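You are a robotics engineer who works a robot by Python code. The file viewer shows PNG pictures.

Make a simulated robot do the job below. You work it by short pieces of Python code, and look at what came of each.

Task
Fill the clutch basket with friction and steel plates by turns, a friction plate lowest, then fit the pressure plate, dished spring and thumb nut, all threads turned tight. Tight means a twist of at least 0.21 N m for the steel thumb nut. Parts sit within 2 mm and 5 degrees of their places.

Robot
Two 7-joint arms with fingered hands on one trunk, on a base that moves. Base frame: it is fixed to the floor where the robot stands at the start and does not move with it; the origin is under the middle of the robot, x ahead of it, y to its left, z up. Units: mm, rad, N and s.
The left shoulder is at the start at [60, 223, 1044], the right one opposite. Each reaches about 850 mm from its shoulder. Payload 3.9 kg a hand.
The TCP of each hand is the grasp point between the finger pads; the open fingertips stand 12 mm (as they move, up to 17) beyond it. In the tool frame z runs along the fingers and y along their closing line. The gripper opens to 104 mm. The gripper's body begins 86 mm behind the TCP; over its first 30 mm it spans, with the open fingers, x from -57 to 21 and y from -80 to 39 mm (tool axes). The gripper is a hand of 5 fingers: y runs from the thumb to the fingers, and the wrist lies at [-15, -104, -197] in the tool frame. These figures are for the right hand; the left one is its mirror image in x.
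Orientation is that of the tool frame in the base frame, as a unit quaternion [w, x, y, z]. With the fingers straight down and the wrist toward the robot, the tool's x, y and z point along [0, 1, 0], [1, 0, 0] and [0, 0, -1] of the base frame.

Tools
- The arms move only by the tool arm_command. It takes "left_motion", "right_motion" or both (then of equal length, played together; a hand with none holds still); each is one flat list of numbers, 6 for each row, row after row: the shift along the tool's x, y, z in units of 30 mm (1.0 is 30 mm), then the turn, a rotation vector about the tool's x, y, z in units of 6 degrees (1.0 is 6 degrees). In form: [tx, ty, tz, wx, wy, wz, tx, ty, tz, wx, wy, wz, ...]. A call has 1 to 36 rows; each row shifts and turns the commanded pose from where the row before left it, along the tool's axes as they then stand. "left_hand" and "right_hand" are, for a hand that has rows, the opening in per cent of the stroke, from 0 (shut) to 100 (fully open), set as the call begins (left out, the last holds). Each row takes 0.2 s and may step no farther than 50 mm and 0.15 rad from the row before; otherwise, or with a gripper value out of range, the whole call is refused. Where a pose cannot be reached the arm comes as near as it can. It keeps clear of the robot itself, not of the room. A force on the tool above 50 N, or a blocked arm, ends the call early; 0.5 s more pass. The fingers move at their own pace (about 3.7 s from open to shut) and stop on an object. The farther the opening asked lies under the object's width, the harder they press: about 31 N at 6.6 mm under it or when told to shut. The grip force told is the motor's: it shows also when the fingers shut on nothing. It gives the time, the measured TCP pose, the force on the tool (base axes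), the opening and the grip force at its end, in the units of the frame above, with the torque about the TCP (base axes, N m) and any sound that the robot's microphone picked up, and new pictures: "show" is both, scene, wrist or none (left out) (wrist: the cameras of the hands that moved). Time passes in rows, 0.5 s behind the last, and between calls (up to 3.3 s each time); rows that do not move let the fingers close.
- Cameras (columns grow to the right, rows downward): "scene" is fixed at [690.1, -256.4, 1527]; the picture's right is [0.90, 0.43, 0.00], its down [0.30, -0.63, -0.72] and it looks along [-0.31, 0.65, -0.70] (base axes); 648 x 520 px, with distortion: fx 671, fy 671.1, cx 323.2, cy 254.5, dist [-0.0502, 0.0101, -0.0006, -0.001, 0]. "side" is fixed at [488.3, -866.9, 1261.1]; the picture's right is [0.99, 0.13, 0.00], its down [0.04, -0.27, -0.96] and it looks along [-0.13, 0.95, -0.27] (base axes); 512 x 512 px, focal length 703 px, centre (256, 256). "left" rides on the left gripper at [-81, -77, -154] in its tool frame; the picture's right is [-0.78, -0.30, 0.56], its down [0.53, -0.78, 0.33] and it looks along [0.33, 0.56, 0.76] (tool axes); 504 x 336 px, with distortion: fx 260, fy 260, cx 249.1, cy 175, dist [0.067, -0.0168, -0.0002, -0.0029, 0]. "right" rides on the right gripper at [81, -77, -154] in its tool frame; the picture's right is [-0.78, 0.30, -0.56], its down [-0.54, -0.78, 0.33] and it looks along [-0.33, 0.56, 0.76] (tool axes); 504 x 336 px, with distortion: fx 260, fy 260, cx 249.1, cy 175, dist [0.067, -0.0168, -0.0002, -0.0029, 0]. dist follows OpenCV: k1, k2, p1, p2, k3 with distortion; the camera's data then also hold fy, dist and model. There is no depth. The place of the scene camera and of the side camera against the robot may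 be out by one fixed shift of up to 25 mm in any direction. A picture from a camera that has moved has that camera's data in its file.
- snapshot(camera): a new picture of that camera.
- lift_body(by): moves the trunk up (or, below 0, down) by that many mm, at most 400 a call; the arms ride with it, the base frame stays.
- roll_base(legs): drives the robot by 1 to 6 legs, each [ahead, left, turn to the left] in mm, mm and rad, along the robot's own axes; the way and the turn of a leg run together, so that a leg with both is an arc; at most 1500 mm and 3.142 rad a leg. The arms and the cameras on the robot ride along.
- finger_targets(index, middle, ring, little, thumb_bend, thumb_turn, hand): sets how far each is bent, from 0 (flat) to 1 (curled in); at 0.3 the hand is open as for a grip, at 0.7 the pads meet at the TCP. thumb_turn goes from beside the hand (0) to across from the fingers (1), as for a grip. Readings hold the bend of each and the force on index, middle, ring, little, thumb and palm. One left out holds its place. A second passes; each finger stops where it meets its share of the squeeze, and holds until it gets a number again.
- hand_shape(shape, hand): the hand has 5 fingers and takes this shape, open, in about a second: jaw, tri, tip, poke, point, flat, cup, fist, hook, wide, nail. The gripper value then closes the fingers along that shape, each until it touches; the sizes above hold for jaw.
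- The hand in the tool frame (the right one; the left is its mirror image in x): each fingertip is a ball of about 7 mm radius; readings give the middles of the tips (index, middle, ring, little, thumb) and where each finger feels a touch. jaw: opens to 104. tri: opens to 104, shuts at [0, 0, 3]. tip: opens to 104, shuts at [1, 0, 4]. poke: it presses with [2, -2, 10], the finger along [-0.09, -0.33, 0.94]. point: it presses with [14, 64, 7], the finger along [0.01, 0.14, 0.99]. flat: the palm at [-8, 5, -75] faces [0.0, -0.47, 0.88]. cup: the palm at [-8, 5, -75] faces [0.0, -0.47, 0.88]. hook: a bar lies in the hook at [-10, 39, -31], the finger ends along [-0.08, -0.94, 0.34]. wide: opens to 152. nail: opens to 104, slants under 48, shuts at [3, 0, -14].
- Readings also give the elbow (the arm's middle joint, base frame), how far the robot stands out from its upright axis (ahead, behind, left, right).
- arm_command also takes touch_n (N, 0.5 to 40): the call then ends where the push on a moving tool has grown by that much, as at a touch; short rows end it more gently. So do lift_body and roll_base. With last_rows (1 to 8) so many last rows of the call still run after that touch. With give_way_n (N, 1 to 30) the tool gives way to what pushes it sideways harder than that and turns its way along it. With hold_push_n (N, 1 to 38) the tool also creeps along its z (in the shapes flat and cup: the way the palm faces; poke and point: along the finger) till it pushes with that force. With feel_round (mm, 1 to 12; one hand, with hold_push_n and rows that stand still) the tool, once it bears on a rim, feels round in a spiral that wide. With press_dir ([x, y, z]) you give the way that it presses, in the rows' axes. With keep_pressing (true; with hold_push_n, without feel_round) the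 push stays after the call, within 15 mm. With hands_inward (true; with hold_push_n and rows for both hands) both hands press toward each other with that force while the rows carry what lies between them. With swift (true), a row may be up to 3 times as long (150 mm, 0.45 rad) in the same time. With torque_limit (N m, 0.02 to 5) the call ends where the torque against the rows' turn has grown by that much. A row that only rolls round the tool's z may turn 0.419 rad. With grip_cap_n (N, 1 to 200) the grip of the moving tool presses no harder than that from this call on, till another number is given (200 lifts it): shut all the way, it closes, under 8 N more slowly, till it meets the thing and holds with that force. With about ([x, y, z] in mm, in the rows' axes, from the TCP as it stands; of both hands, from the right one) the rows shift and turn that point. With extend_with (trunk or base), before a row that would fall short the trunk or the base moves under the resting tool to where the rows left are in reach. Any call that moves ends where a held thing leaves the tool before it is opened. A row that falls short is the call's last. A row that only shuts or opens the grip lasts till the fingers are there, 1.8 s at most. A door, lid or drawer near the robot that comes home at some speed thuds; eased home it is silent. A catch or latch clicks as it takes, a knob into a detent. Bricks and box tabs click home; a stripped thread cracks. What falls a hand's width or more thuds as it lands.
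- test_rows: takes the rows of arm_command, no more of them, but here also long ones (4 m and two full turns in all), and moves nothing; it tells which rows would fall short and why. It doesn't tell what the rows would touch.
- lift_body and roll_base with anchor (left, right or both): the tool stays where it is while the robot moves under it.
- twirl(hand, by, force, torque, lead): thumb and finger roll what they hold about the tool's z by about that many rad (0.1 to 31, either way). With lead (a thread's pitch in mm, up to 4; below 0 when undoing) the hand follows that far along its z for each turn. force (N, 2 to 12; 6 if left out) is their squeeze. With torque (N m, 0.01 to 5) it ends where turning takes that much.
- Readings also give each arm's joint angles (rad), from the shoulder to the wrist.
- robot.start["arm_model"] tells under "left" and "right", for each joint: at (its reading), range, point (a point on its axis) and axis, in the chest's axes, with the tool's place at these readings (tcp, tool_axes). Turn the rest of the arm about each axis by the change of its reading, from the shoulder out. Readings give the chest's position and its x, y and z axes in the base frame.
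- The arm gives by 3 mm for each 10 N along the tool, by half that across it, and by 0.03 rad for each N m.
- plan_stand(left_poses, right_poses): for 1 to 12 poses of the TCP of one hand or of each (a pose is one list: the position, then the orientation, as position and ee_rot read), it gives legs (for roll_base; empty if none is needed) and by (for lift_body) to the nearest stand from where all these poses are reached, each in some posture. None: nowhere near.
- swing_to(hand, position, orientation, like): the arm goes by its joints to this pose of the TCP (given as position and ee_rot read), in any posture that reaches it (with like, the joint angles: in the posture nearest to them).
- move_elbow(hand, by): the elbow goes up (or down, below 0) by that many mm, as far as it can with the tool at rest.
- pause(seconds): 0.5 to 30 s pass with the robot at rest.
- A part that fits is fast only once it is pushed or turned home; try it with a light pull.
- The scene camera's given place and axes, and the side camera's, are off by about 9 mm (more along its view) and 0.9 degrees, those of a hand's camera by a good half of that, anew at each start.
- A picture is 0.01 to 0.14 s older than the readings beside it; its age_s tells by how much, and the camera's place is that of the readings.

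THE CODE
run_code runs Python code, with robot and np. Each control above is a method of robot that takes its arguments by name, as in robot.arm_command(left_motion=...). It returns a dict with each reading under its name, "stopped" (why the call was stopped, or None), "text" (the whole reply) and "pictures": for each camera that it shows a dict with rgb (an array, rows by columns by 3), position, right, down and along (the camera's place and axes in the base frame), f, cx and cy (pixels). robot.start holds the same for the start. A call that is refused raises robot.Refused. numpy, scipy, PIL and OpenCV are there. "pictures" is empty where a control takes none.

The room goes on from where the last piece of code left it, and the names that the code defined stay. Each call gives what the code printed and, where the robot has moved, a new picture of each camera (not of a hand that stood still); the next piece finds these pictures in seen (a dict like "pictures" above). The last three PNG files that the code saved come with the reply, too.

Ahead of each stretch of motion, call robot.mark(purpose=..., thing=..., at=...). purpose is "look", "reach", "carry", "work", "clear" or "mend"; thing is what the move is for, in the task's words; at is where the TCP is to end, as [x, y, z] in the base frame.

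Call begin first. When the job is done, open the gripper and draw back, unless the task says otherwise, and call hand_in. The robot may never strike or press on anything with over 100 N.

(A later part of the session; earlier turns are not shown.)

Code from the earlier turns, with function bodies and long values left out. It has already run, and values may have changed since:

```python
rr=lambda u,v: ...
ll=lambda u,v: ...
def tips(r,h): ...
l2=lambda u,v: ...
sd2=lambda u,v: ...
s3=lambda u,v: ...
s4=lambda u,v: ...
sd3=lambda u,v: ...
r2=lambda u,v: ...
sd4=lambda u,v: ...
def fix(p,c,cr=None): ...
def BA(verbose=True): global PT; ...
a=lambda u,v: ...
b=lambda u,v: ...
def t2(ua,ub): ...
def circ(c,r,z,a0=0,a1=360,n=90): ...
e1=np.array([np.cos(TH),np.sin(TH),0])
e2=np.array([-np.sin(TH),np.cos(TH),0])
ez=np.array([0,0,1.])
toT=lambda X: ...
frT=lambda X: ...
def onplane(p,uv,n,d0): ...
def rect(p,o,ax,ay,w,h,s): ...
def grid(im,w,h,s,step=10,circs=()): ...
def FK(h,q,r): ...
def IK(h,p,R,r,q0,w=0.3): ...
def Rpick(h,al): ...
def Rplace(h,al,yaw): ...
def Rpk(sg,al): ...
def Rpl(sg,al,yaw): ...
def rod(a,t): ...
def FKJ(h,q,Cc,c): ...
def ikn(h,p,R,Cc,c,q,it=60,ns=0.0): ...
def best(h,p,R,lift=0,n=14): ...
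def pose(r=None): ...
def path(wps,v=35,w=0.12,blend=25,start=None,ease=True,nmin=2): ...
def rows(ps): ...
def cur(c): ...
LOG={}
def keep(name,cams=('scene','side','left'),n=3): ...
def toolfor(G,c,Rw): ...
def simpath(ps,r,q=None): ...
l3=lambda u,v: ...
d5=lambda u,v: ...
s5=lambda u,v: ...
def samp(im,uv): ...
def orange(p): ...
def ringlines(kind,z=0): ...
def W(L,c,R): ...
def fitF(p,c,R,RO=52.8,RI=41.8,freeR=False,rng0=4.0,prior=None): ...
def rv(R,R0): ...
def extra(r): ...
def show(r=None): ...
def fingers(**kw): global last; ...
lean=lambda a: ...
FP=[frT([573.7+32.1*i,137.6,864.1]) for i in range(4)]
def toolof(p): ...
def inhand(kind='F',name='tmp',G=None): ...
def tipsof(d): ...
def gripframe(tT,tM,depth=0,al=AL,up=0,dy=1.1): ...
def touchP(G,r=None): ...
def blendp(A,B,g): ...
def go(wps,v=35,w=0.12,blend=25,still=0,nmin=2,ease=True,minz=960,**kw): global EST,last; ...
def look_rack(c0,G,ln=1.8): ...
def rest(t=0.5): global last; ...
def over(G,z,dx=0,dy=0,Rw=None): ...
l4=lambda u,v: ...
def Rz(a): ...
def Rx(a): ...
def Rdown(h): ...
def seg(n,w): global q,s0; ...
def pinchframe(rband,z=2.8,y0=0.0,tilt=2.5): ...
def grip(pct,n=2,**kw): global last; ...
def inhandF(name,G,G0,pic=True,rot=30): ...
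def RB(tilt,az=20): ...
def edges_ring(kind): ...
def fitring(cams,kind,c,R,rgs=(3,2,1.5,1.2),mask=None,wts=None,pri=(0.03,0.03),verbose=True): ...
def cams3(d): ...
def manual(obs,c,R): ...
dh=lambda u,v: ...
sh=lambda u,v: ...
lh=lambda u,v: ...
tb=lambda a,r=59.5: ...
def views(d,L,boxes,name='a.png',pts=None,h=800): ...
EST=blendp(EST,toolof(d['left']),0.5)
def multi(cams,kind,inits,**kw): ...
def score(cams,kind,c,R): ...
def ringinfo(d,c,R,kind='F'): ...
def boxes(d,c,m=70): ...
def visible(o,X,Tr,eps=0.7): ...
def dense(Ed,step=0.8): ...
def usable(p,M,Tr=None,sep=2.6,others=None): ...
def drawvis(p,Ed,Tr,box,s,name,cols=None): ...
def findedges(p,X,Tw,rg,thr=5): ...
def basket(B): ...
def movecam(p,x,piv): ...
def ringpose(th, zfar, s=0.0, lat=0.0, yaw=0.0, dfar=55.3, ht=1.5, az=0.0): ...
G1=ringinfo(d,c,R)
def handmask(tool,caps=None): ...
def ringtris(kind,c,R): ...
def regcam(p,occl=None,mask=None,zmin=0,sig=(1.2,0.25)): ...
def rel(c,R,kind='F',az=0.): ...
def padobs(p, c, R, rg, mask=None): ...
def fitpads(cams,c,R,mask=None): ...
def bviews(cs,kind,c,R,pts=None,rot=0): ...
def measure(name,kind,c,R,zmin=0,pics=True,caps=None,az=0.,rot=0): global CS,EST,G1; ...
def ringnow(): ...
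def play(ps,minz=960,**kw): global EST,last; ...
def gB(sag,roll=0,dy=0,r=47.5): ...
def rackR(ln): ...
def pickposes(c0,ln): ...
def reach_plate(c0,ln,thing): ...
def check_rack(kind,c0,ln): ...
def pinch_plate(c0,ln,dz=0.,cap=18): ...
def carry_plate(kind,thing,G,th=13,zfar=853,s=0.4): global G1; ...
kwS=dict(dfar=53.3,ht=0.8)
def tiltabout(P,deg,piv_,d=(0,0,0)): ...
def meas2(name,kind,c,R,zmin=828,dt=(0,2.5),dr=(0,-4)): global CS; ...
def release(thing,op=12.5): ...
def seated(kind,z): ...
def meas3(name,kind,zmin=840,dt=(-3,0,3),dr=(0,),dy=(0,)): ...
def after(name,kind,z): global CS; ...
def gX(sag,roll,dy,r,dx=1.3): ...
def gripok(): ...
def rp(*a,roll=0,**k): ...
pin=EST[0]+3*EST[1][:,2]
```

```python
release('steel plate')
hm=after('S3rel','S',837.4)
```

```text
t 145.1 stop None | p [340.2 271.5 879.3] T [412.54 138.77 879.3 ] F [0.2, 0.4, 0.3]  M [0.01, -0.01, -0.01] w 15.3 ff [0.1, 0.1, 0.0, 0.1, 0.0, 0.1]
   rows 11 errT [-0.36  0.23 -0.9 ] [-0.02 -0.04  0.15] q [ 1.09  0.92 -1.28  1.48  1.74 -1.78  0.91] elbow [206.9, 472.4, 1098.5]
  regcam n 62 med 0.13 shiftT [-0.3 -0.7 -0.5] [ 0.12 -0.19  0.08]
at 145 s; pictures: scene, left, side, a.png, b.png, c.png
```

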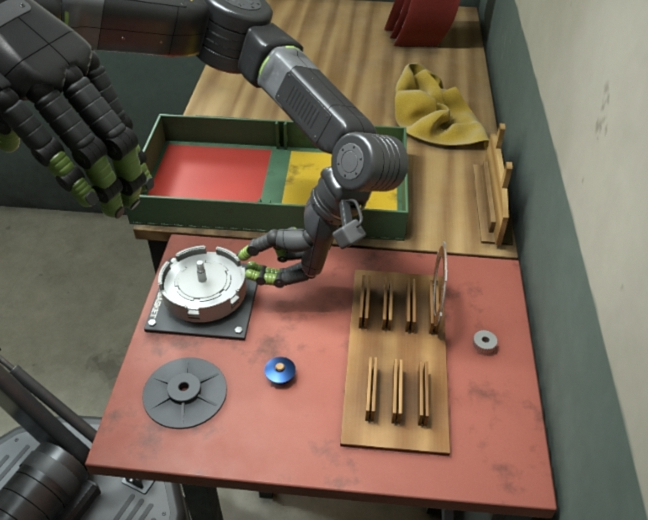

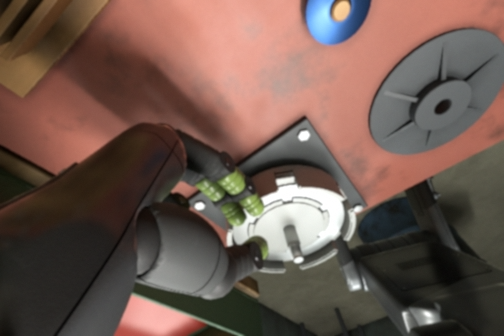

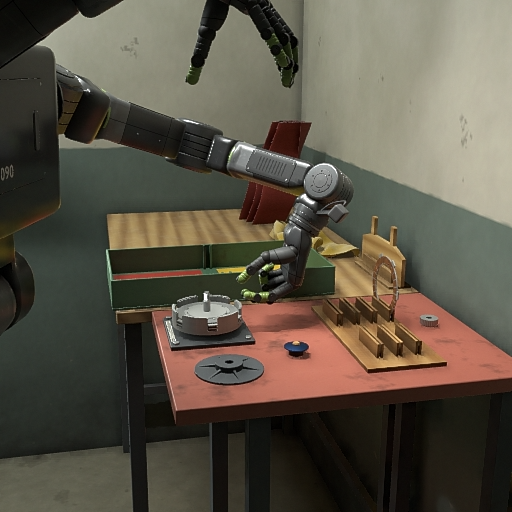

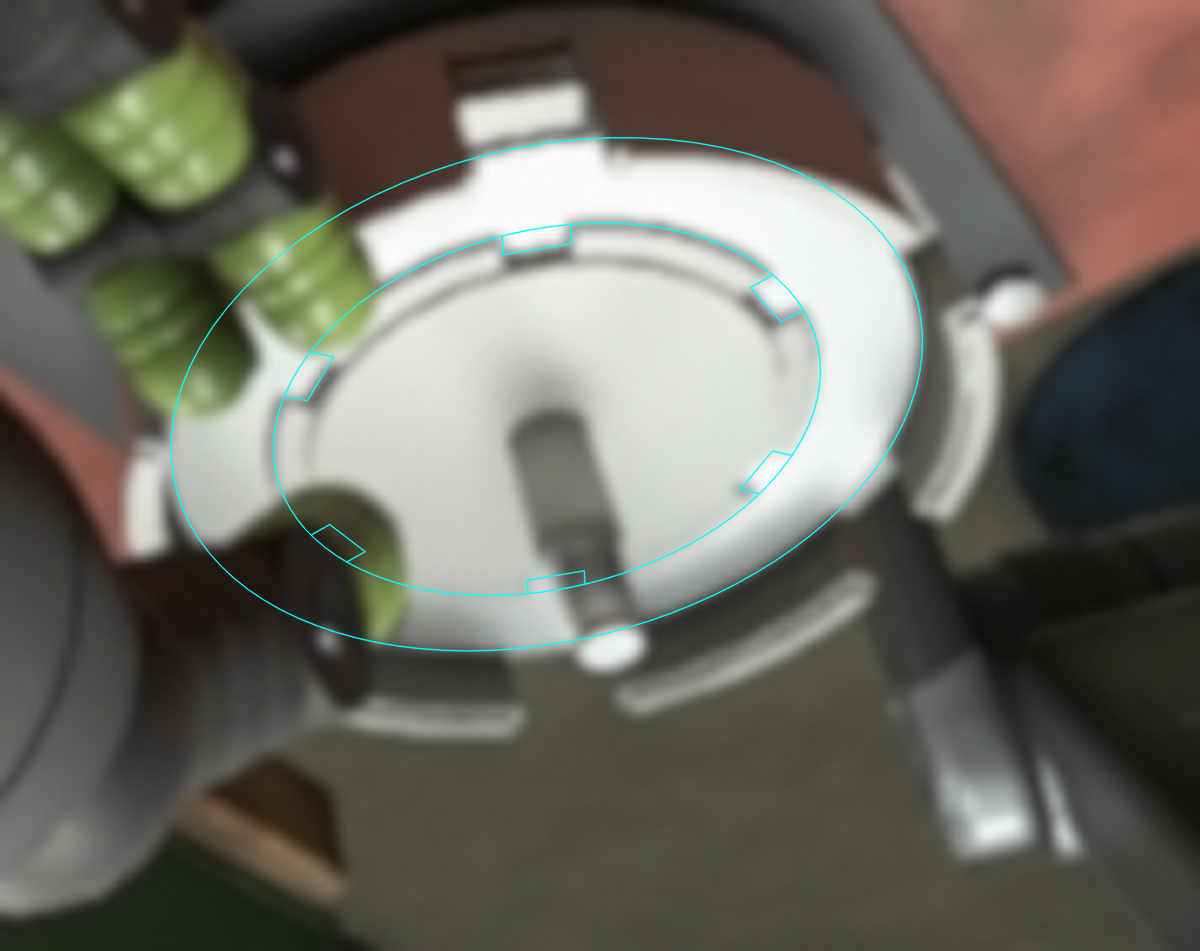

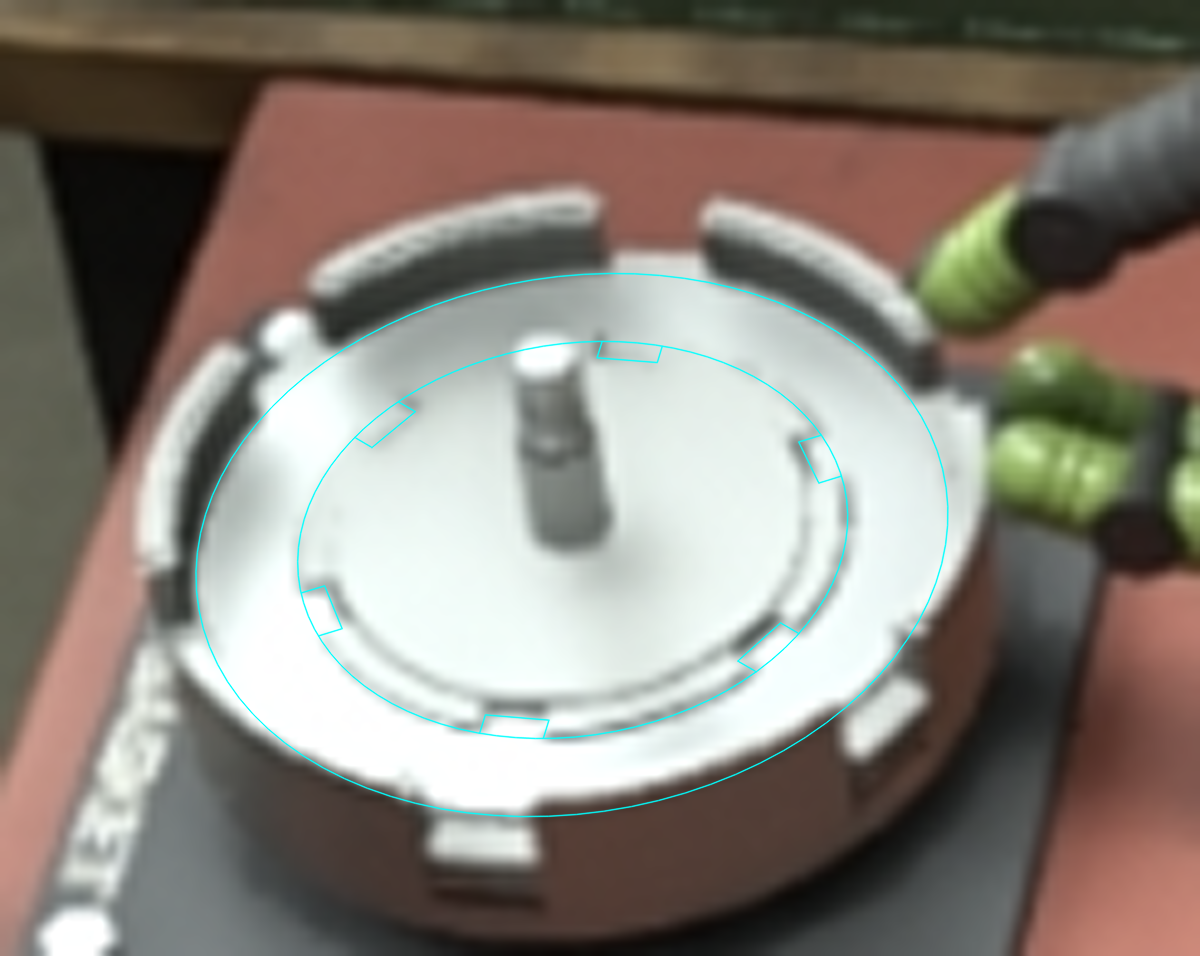

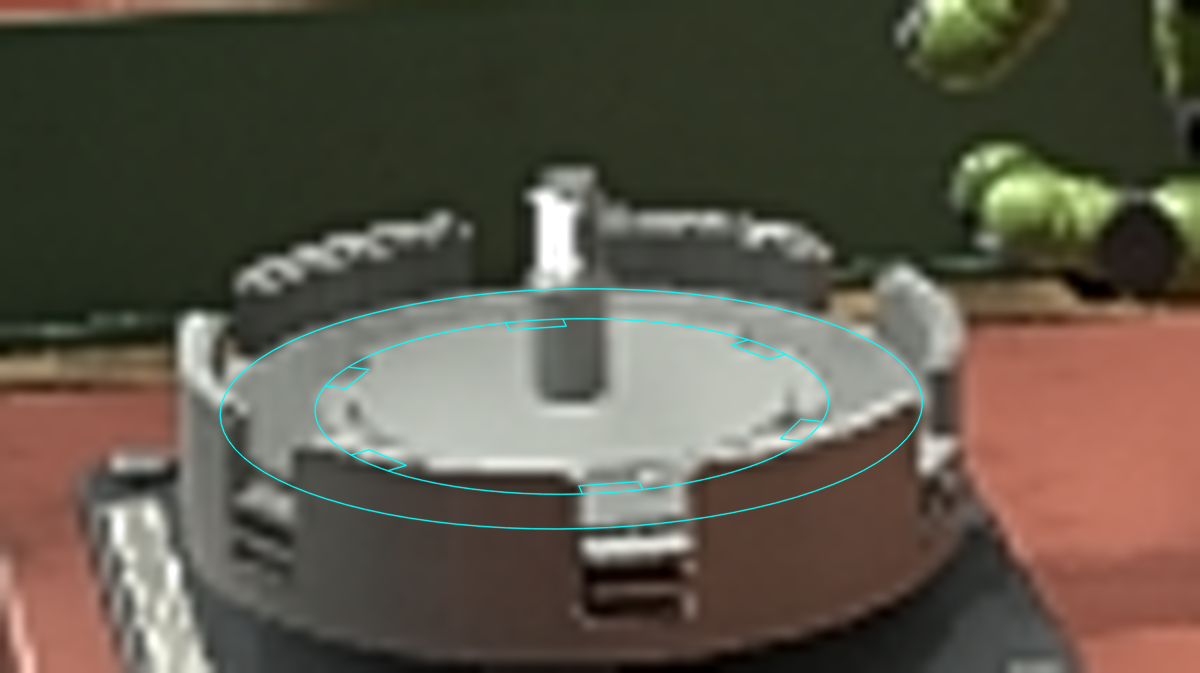

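```python
reach_plate(FP[3]-0.6*e1+0.3*e2-0.5*ez,1.7,'friction plate')
d=check_rack('F',FP[3],1.7); LOG['atF4']=d
```

```text
t 148.3 stop None | p [580.6 358.2 912.2] T [668.1  138.02 912.2 ] F [0.4, -0.2, -0.7]  M [-0.02, -0.02, 0.0] w 14.9 ff [0.0, 0.0, 0.0, 0.1, 0.0, 0.1]
   rows 14 errT [-0.82  0.15 -1.9 ] [-0.31  0.47 -0.25] q [ 1.15  1.03 -1.29  1.69  0.58 -1.05  1.17] elbow [187.3, 494.7, 1117.8] pred [ 188.  493. 1118.]
  fitring [(135, 0.6)]
  hand cam: ring T [671.71 139.35 862.94] [ 0.13 -1.13  1.2 ] band in tool [2.73 3.72 4.65]
  wanted [0.14 1.29 3.32]
at 148 s; pictures: scene, left, side, a.png
```

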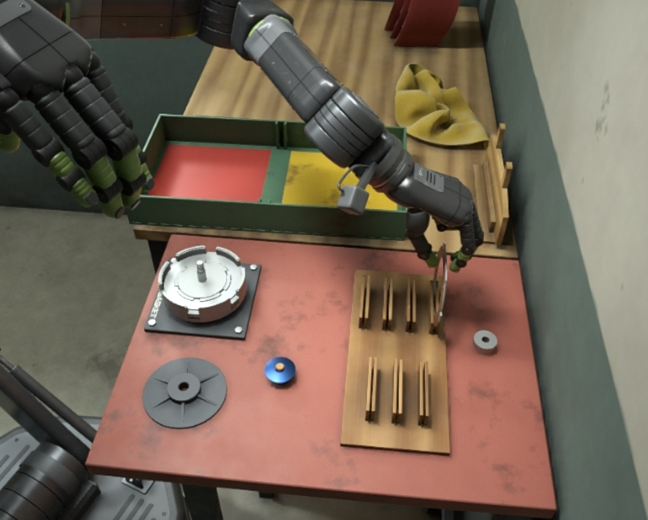

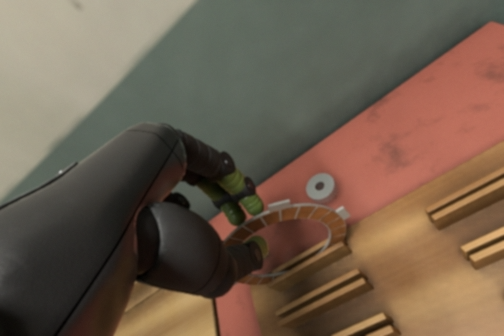

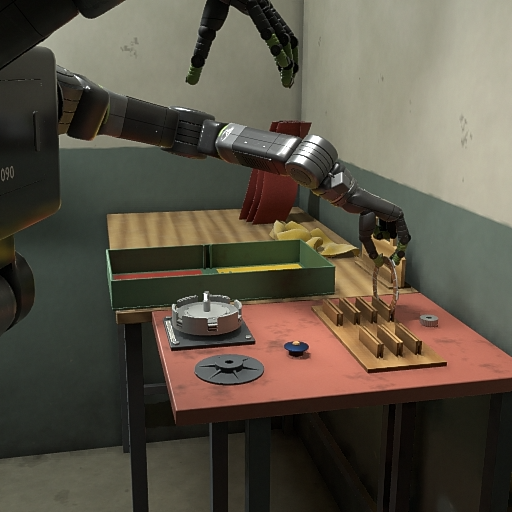

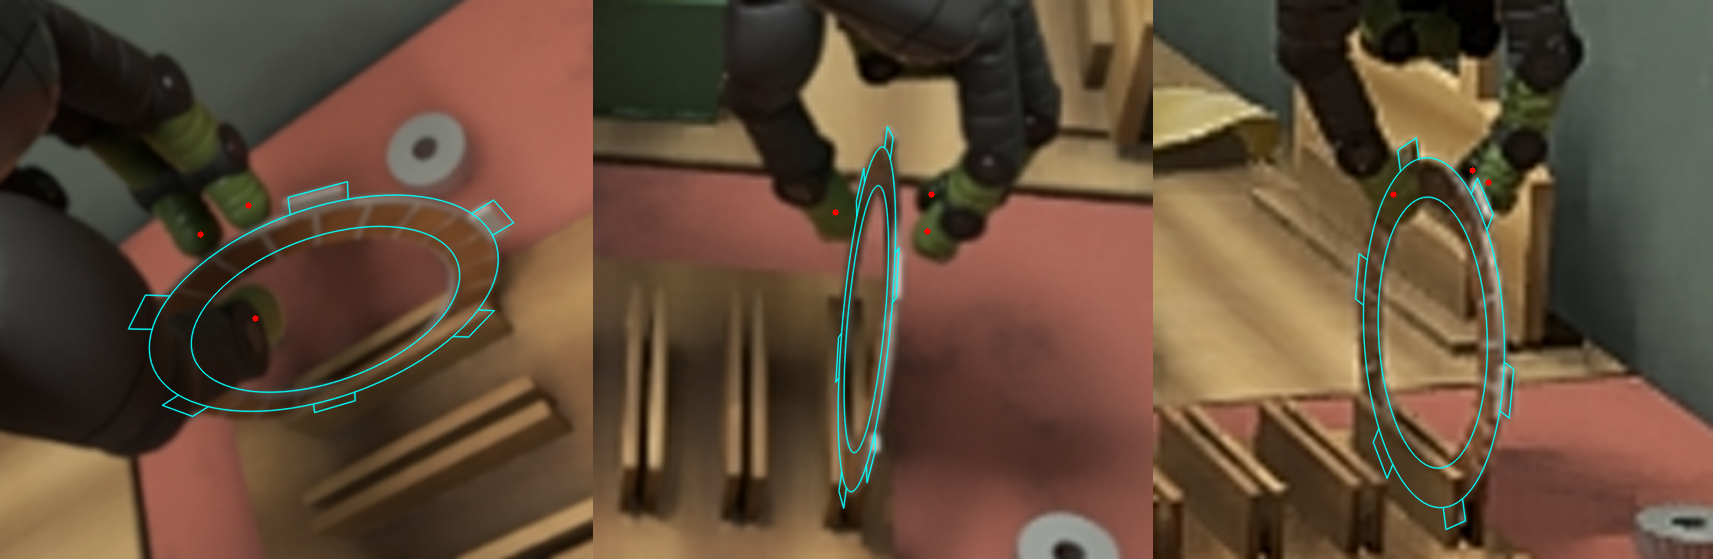

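```python
pinch_plate(FP[3]-0.5*e1+1.4*e2,1.7,-0.8)
keep('F4pinch')
if gripok():
    carry_plate('F','friction plate',gX(-2.5,2.0,-0.3,46.5,dx=0.3),th=14,zfar=854,s=1.0)
    c,R=meas3('hovF4','F',dr=(-3,0,3)); print(G1)
```

```text
t 149.8 stop None | p [584.  360.1 912.8] T [671.94 138.64 912.8 ] F [-1.1, 0.3, 0.3] [-0.7, -0.15, -0.37] M [-0.01, -0.01, 0.03] w 0.0 ff [7.7, 7.6, 0.0, 0.0, 16.6, 0.0]
   >> left_touch: [[-8.7, 1.0, 4.1], [8.4, 0.2, 3.2], -, -, [0.3, -2.1, 3.2]]
   rows 5 errT [ 0.43 -0.33 -1.  ] [-0.19 -0.11 -0.29] q [ 1.21  0.98 -1.28  1.57  0.8  -1.11  1.  ] elbow [202.7, 485.6, 1126.9]
   tips [[-8.0, 6.4, 4.0], [8.0, 5.1, 3.2], [24.2, -7.1, -61.2], [36.3, -6.8, -66.8], [-0.2, -7.4, 3.5]]
t 154.0 stop None | p [319.5 261.6 881.3] T [389.7  136.55 881.3 ] F [-0.6, -0.1, -0.1]  M [0.0, 0.0, 0.0] w 0.0 ff [8.6, 8.0, 0.0, 0.0, 16.5, 0.0]
   >> left_touch: [[-8.3, 1.1, 3.2], [8.4, 1.1, 2.0], -, -, [-0.6, -2.3, 2.9]]
   rows 18 errT [-2.19 -0.72  0.66] [ 0.1   0.08 -0.08] q [ 1.09  0.92 -1.31  1.53  1.77 -1.8   0.98] elbow [206.8, 473.5, 1093.9]
  scores [1.15, 1.15, 1.15, 1.14, 1.14, 1.14, 0.78, 0.77, 0.73]
  rel: yaw 0.90 tilt 13.00 roll 3.02 centre [ -1.07  -0.44 870.37] far [  0.21  -1.21 859.13] near [ -2.28   0.27 880.94]
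  regcam n 54 med 0.2 shiftT [-0.04 -0.09  0.3 ] [0.31 0.02 0.1 ]
  fitpads [(74, 0.23), (102, 0.22), (47, 0.21)]
  fitring [(206, 0.23), (134, 0.2), (137, 0.26)]
  rel: yaw 0.85 tilt 13.08 roll 3.12 centre [ -1.22   0.08 869.86] far [  0.08  -0.64 858.54] near [ -2.45   0.76 880.5 ]
(array([ 0.75, -2.79, 48.79]), array([[ 0.02,  1.  , -0.02],
       [ 0.06, -0.02, -1.  ],
       [-1.  ,  0.01, -0.06]]))
at 154 s; pictures: scene, left, side, a.png, b.png, c.png
```

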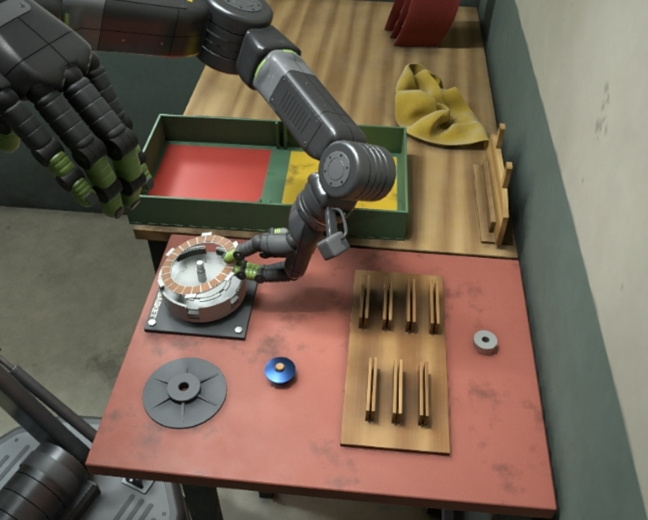

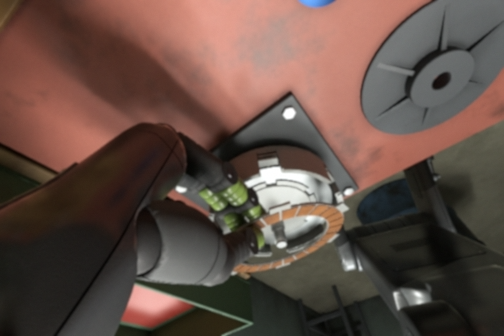

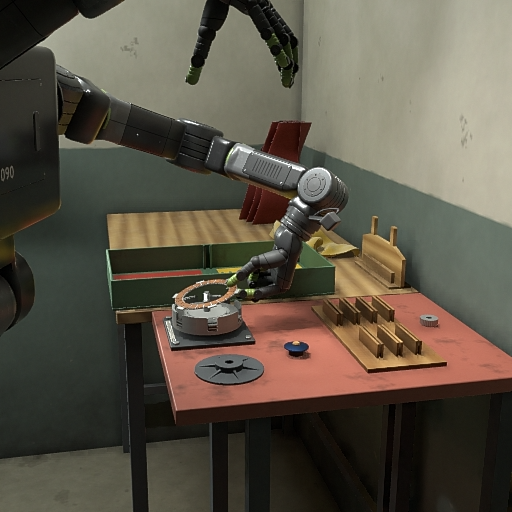

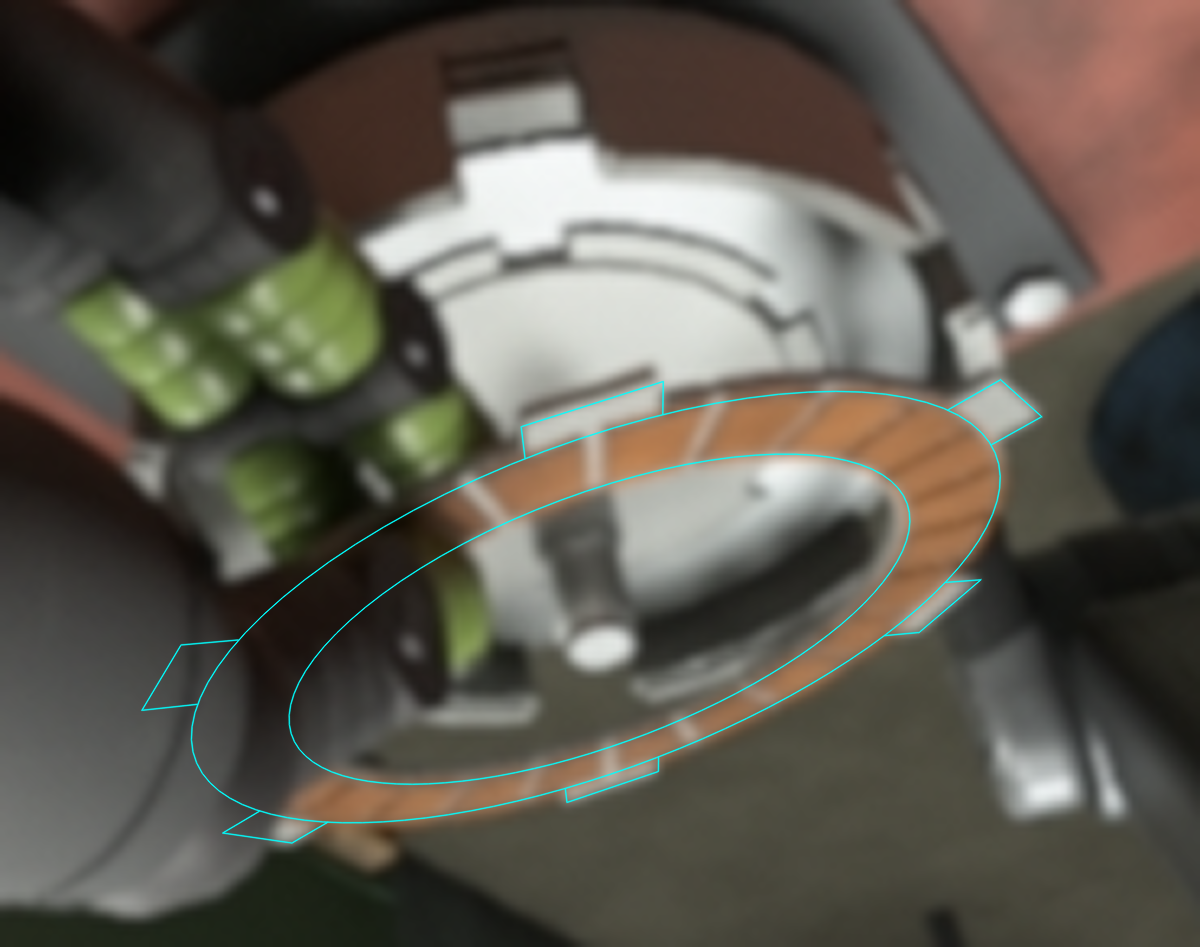

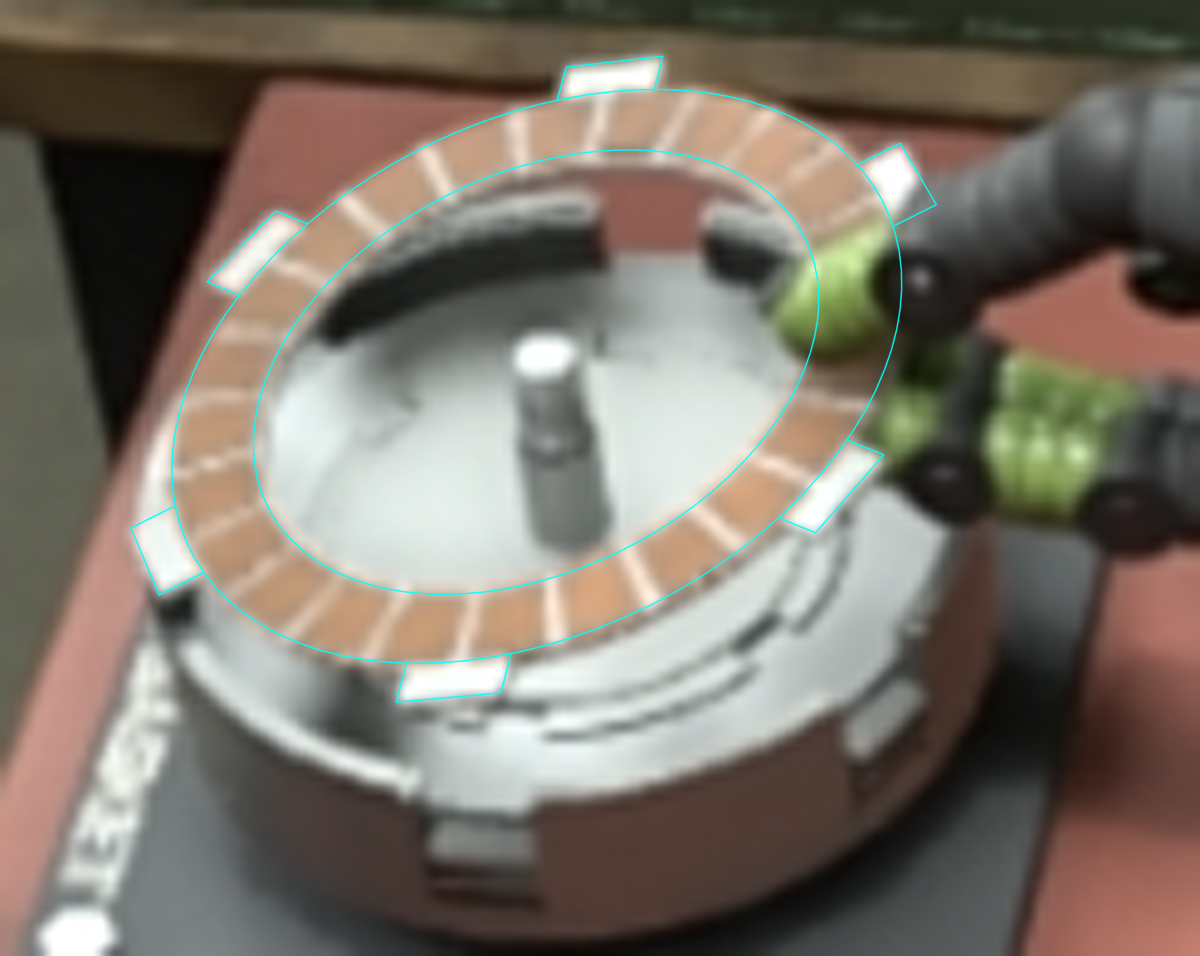

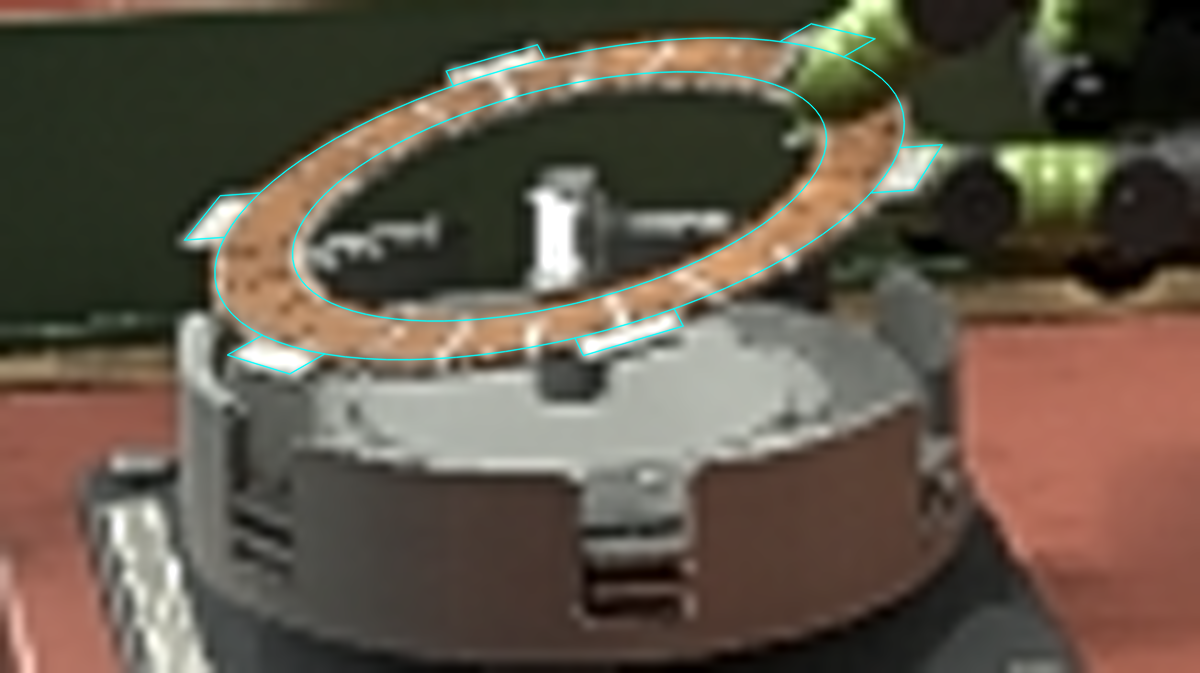

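```python
go([toolfor(G1,*rp(15,850,0.9,lat=0.1,roll=1)),toolfor(G1,*rp(20.0,837.6,1.2,lat=0.1,roll=0.5))],v=4,w=0.035,blend=2)
c,R=meas3('dipF4','F',zmin=840,dt=(-4,0))
```

```text
t 155.7 stop None | p [318.6 260.1 873.4] T [388.35 135.45 873.4 ] F [-1.6, 0.4, 0.0]  M [0.03, 0.04, 0.03] w 0.0 ff [8.0, 8.7, 0.1, 0.1, 16.8, 0.1]
   >> left_touch: [[-10.0, 1.6, 2.9], [8.2, 0.7, 2.6], -, -, [-0.2, -2.1, 3.3]]
   rows 7 errT [ 0.31 -0.71 -1.32] [-0.11 -0.3   0.1 ] q [ 1.07  0.98 -1.3   1.65  1.7  -1.71  0.99] elbow [195.0, 484.8, 1101.8] pred [ 193.  483. 1101.]
  scores [1.15, 0.86]
  rel: yaw -0.06 tilt 19.54 roll -1.29 centre [ -1.64  -0.92 858.55] far [  1.24  -0.87 841.83] near [ -4.35  -0.97 874.27]
  regcam n 52 med 0.18 shiftT [ 0.72 -0.12 -1.47] [ 0.1  -0.01  0.06]
  fitpads [(76, 0.21), (89, 0.19), (34, 0.22)]
  fitring [(202, 0.16), (122, 0.21), (126, 0.21)]
  rel: yaw 0.07 tilt 19.40 roll -1.29 centre [ -1.61   0.11 857.62] far [  1.23   0.05 841.01] near [ -4.28   0.17 873.23]
at 156 s; pictures: scene, left, side, a.png, b.png, c.png
```

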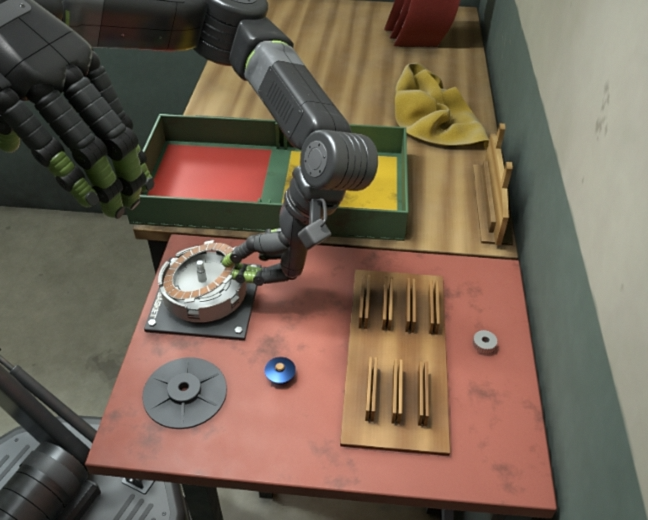

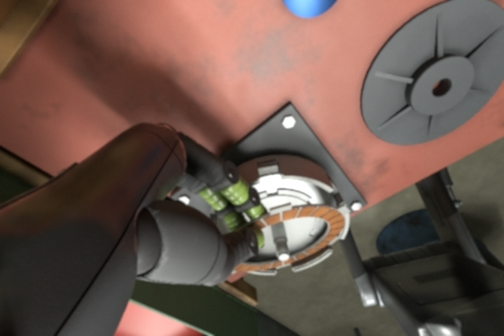

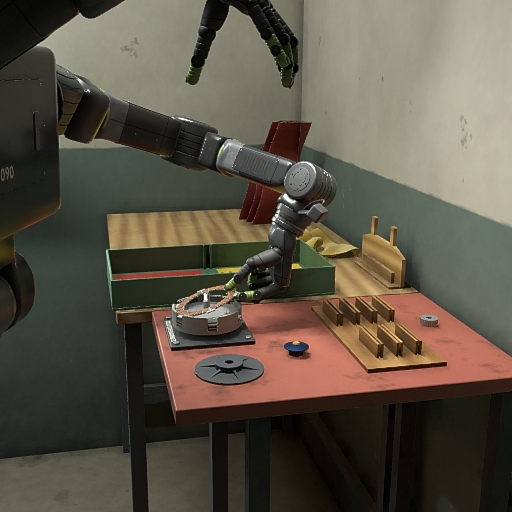

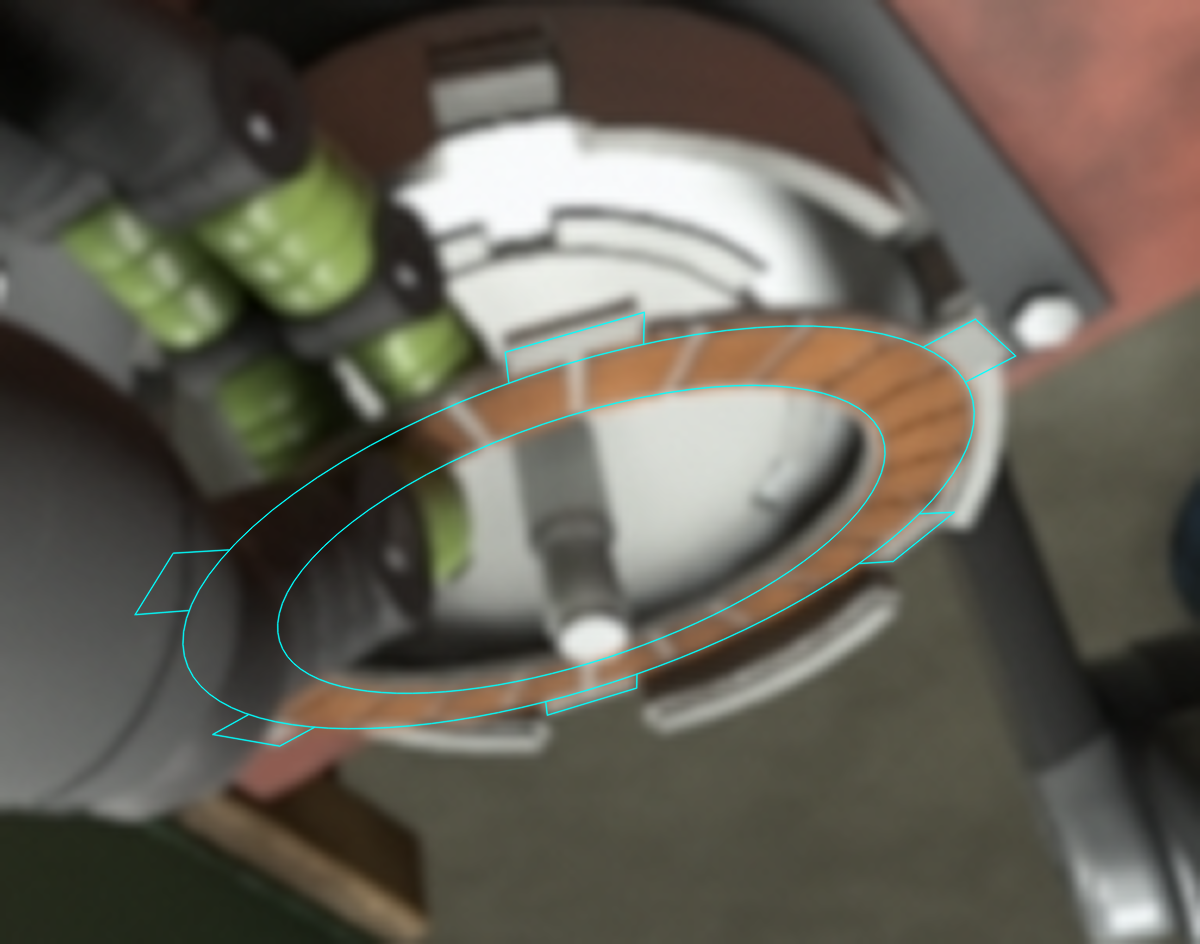

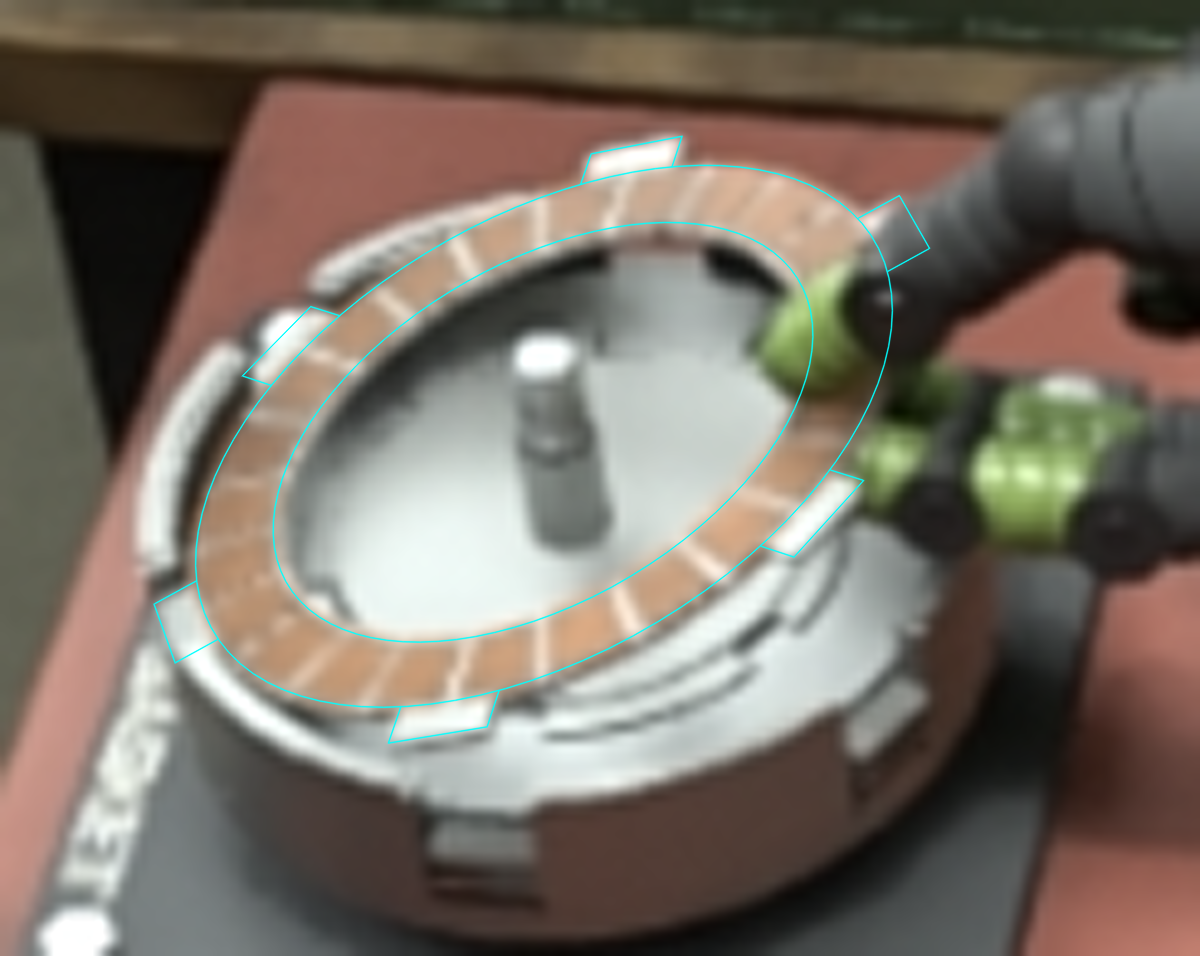

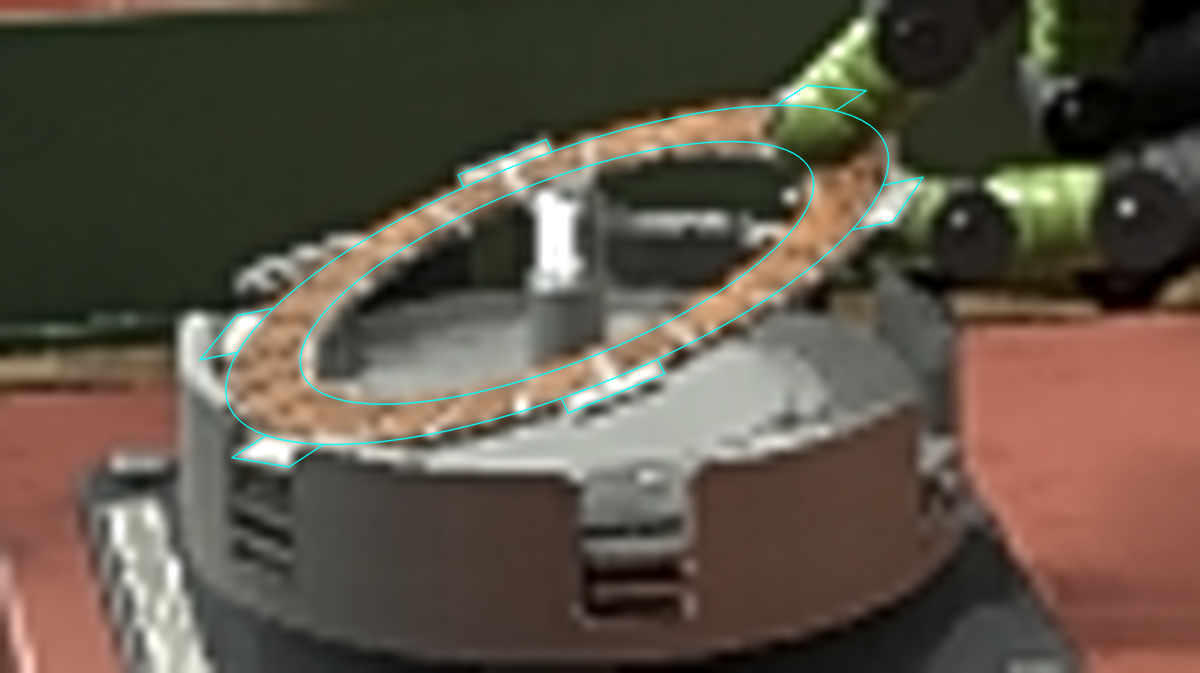

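```python
release('friction plate')
hm=after('F4rel','F',839.9)
```

```text
t 159.1 stop None | p [341.3 270.8 878. ] T [413.34 137.74 878.  ] F [0.1, 0.2, 0.0]  M [0.0, -0.01, 0.01] w 11.6 ff [0.0, 0.0, 0.0, 0.1, 0.0, 0.0]
   rows 11 errT [-2.17  1.68 -1.01] [-0.16 -0.01  0.14] q [ 1.1   0.93 -1.29  1.54  1.7  -1.75  0.92] elbow [206.6, 474.8, 1101.4]
  regcam n 59 med 0.16 shiftT [ 1.04 -0.16 -0.92] [ 0.11 -0.23  0.04]
at 159 s; pictures: scene, left, side, a.png, b.png, c.png
```

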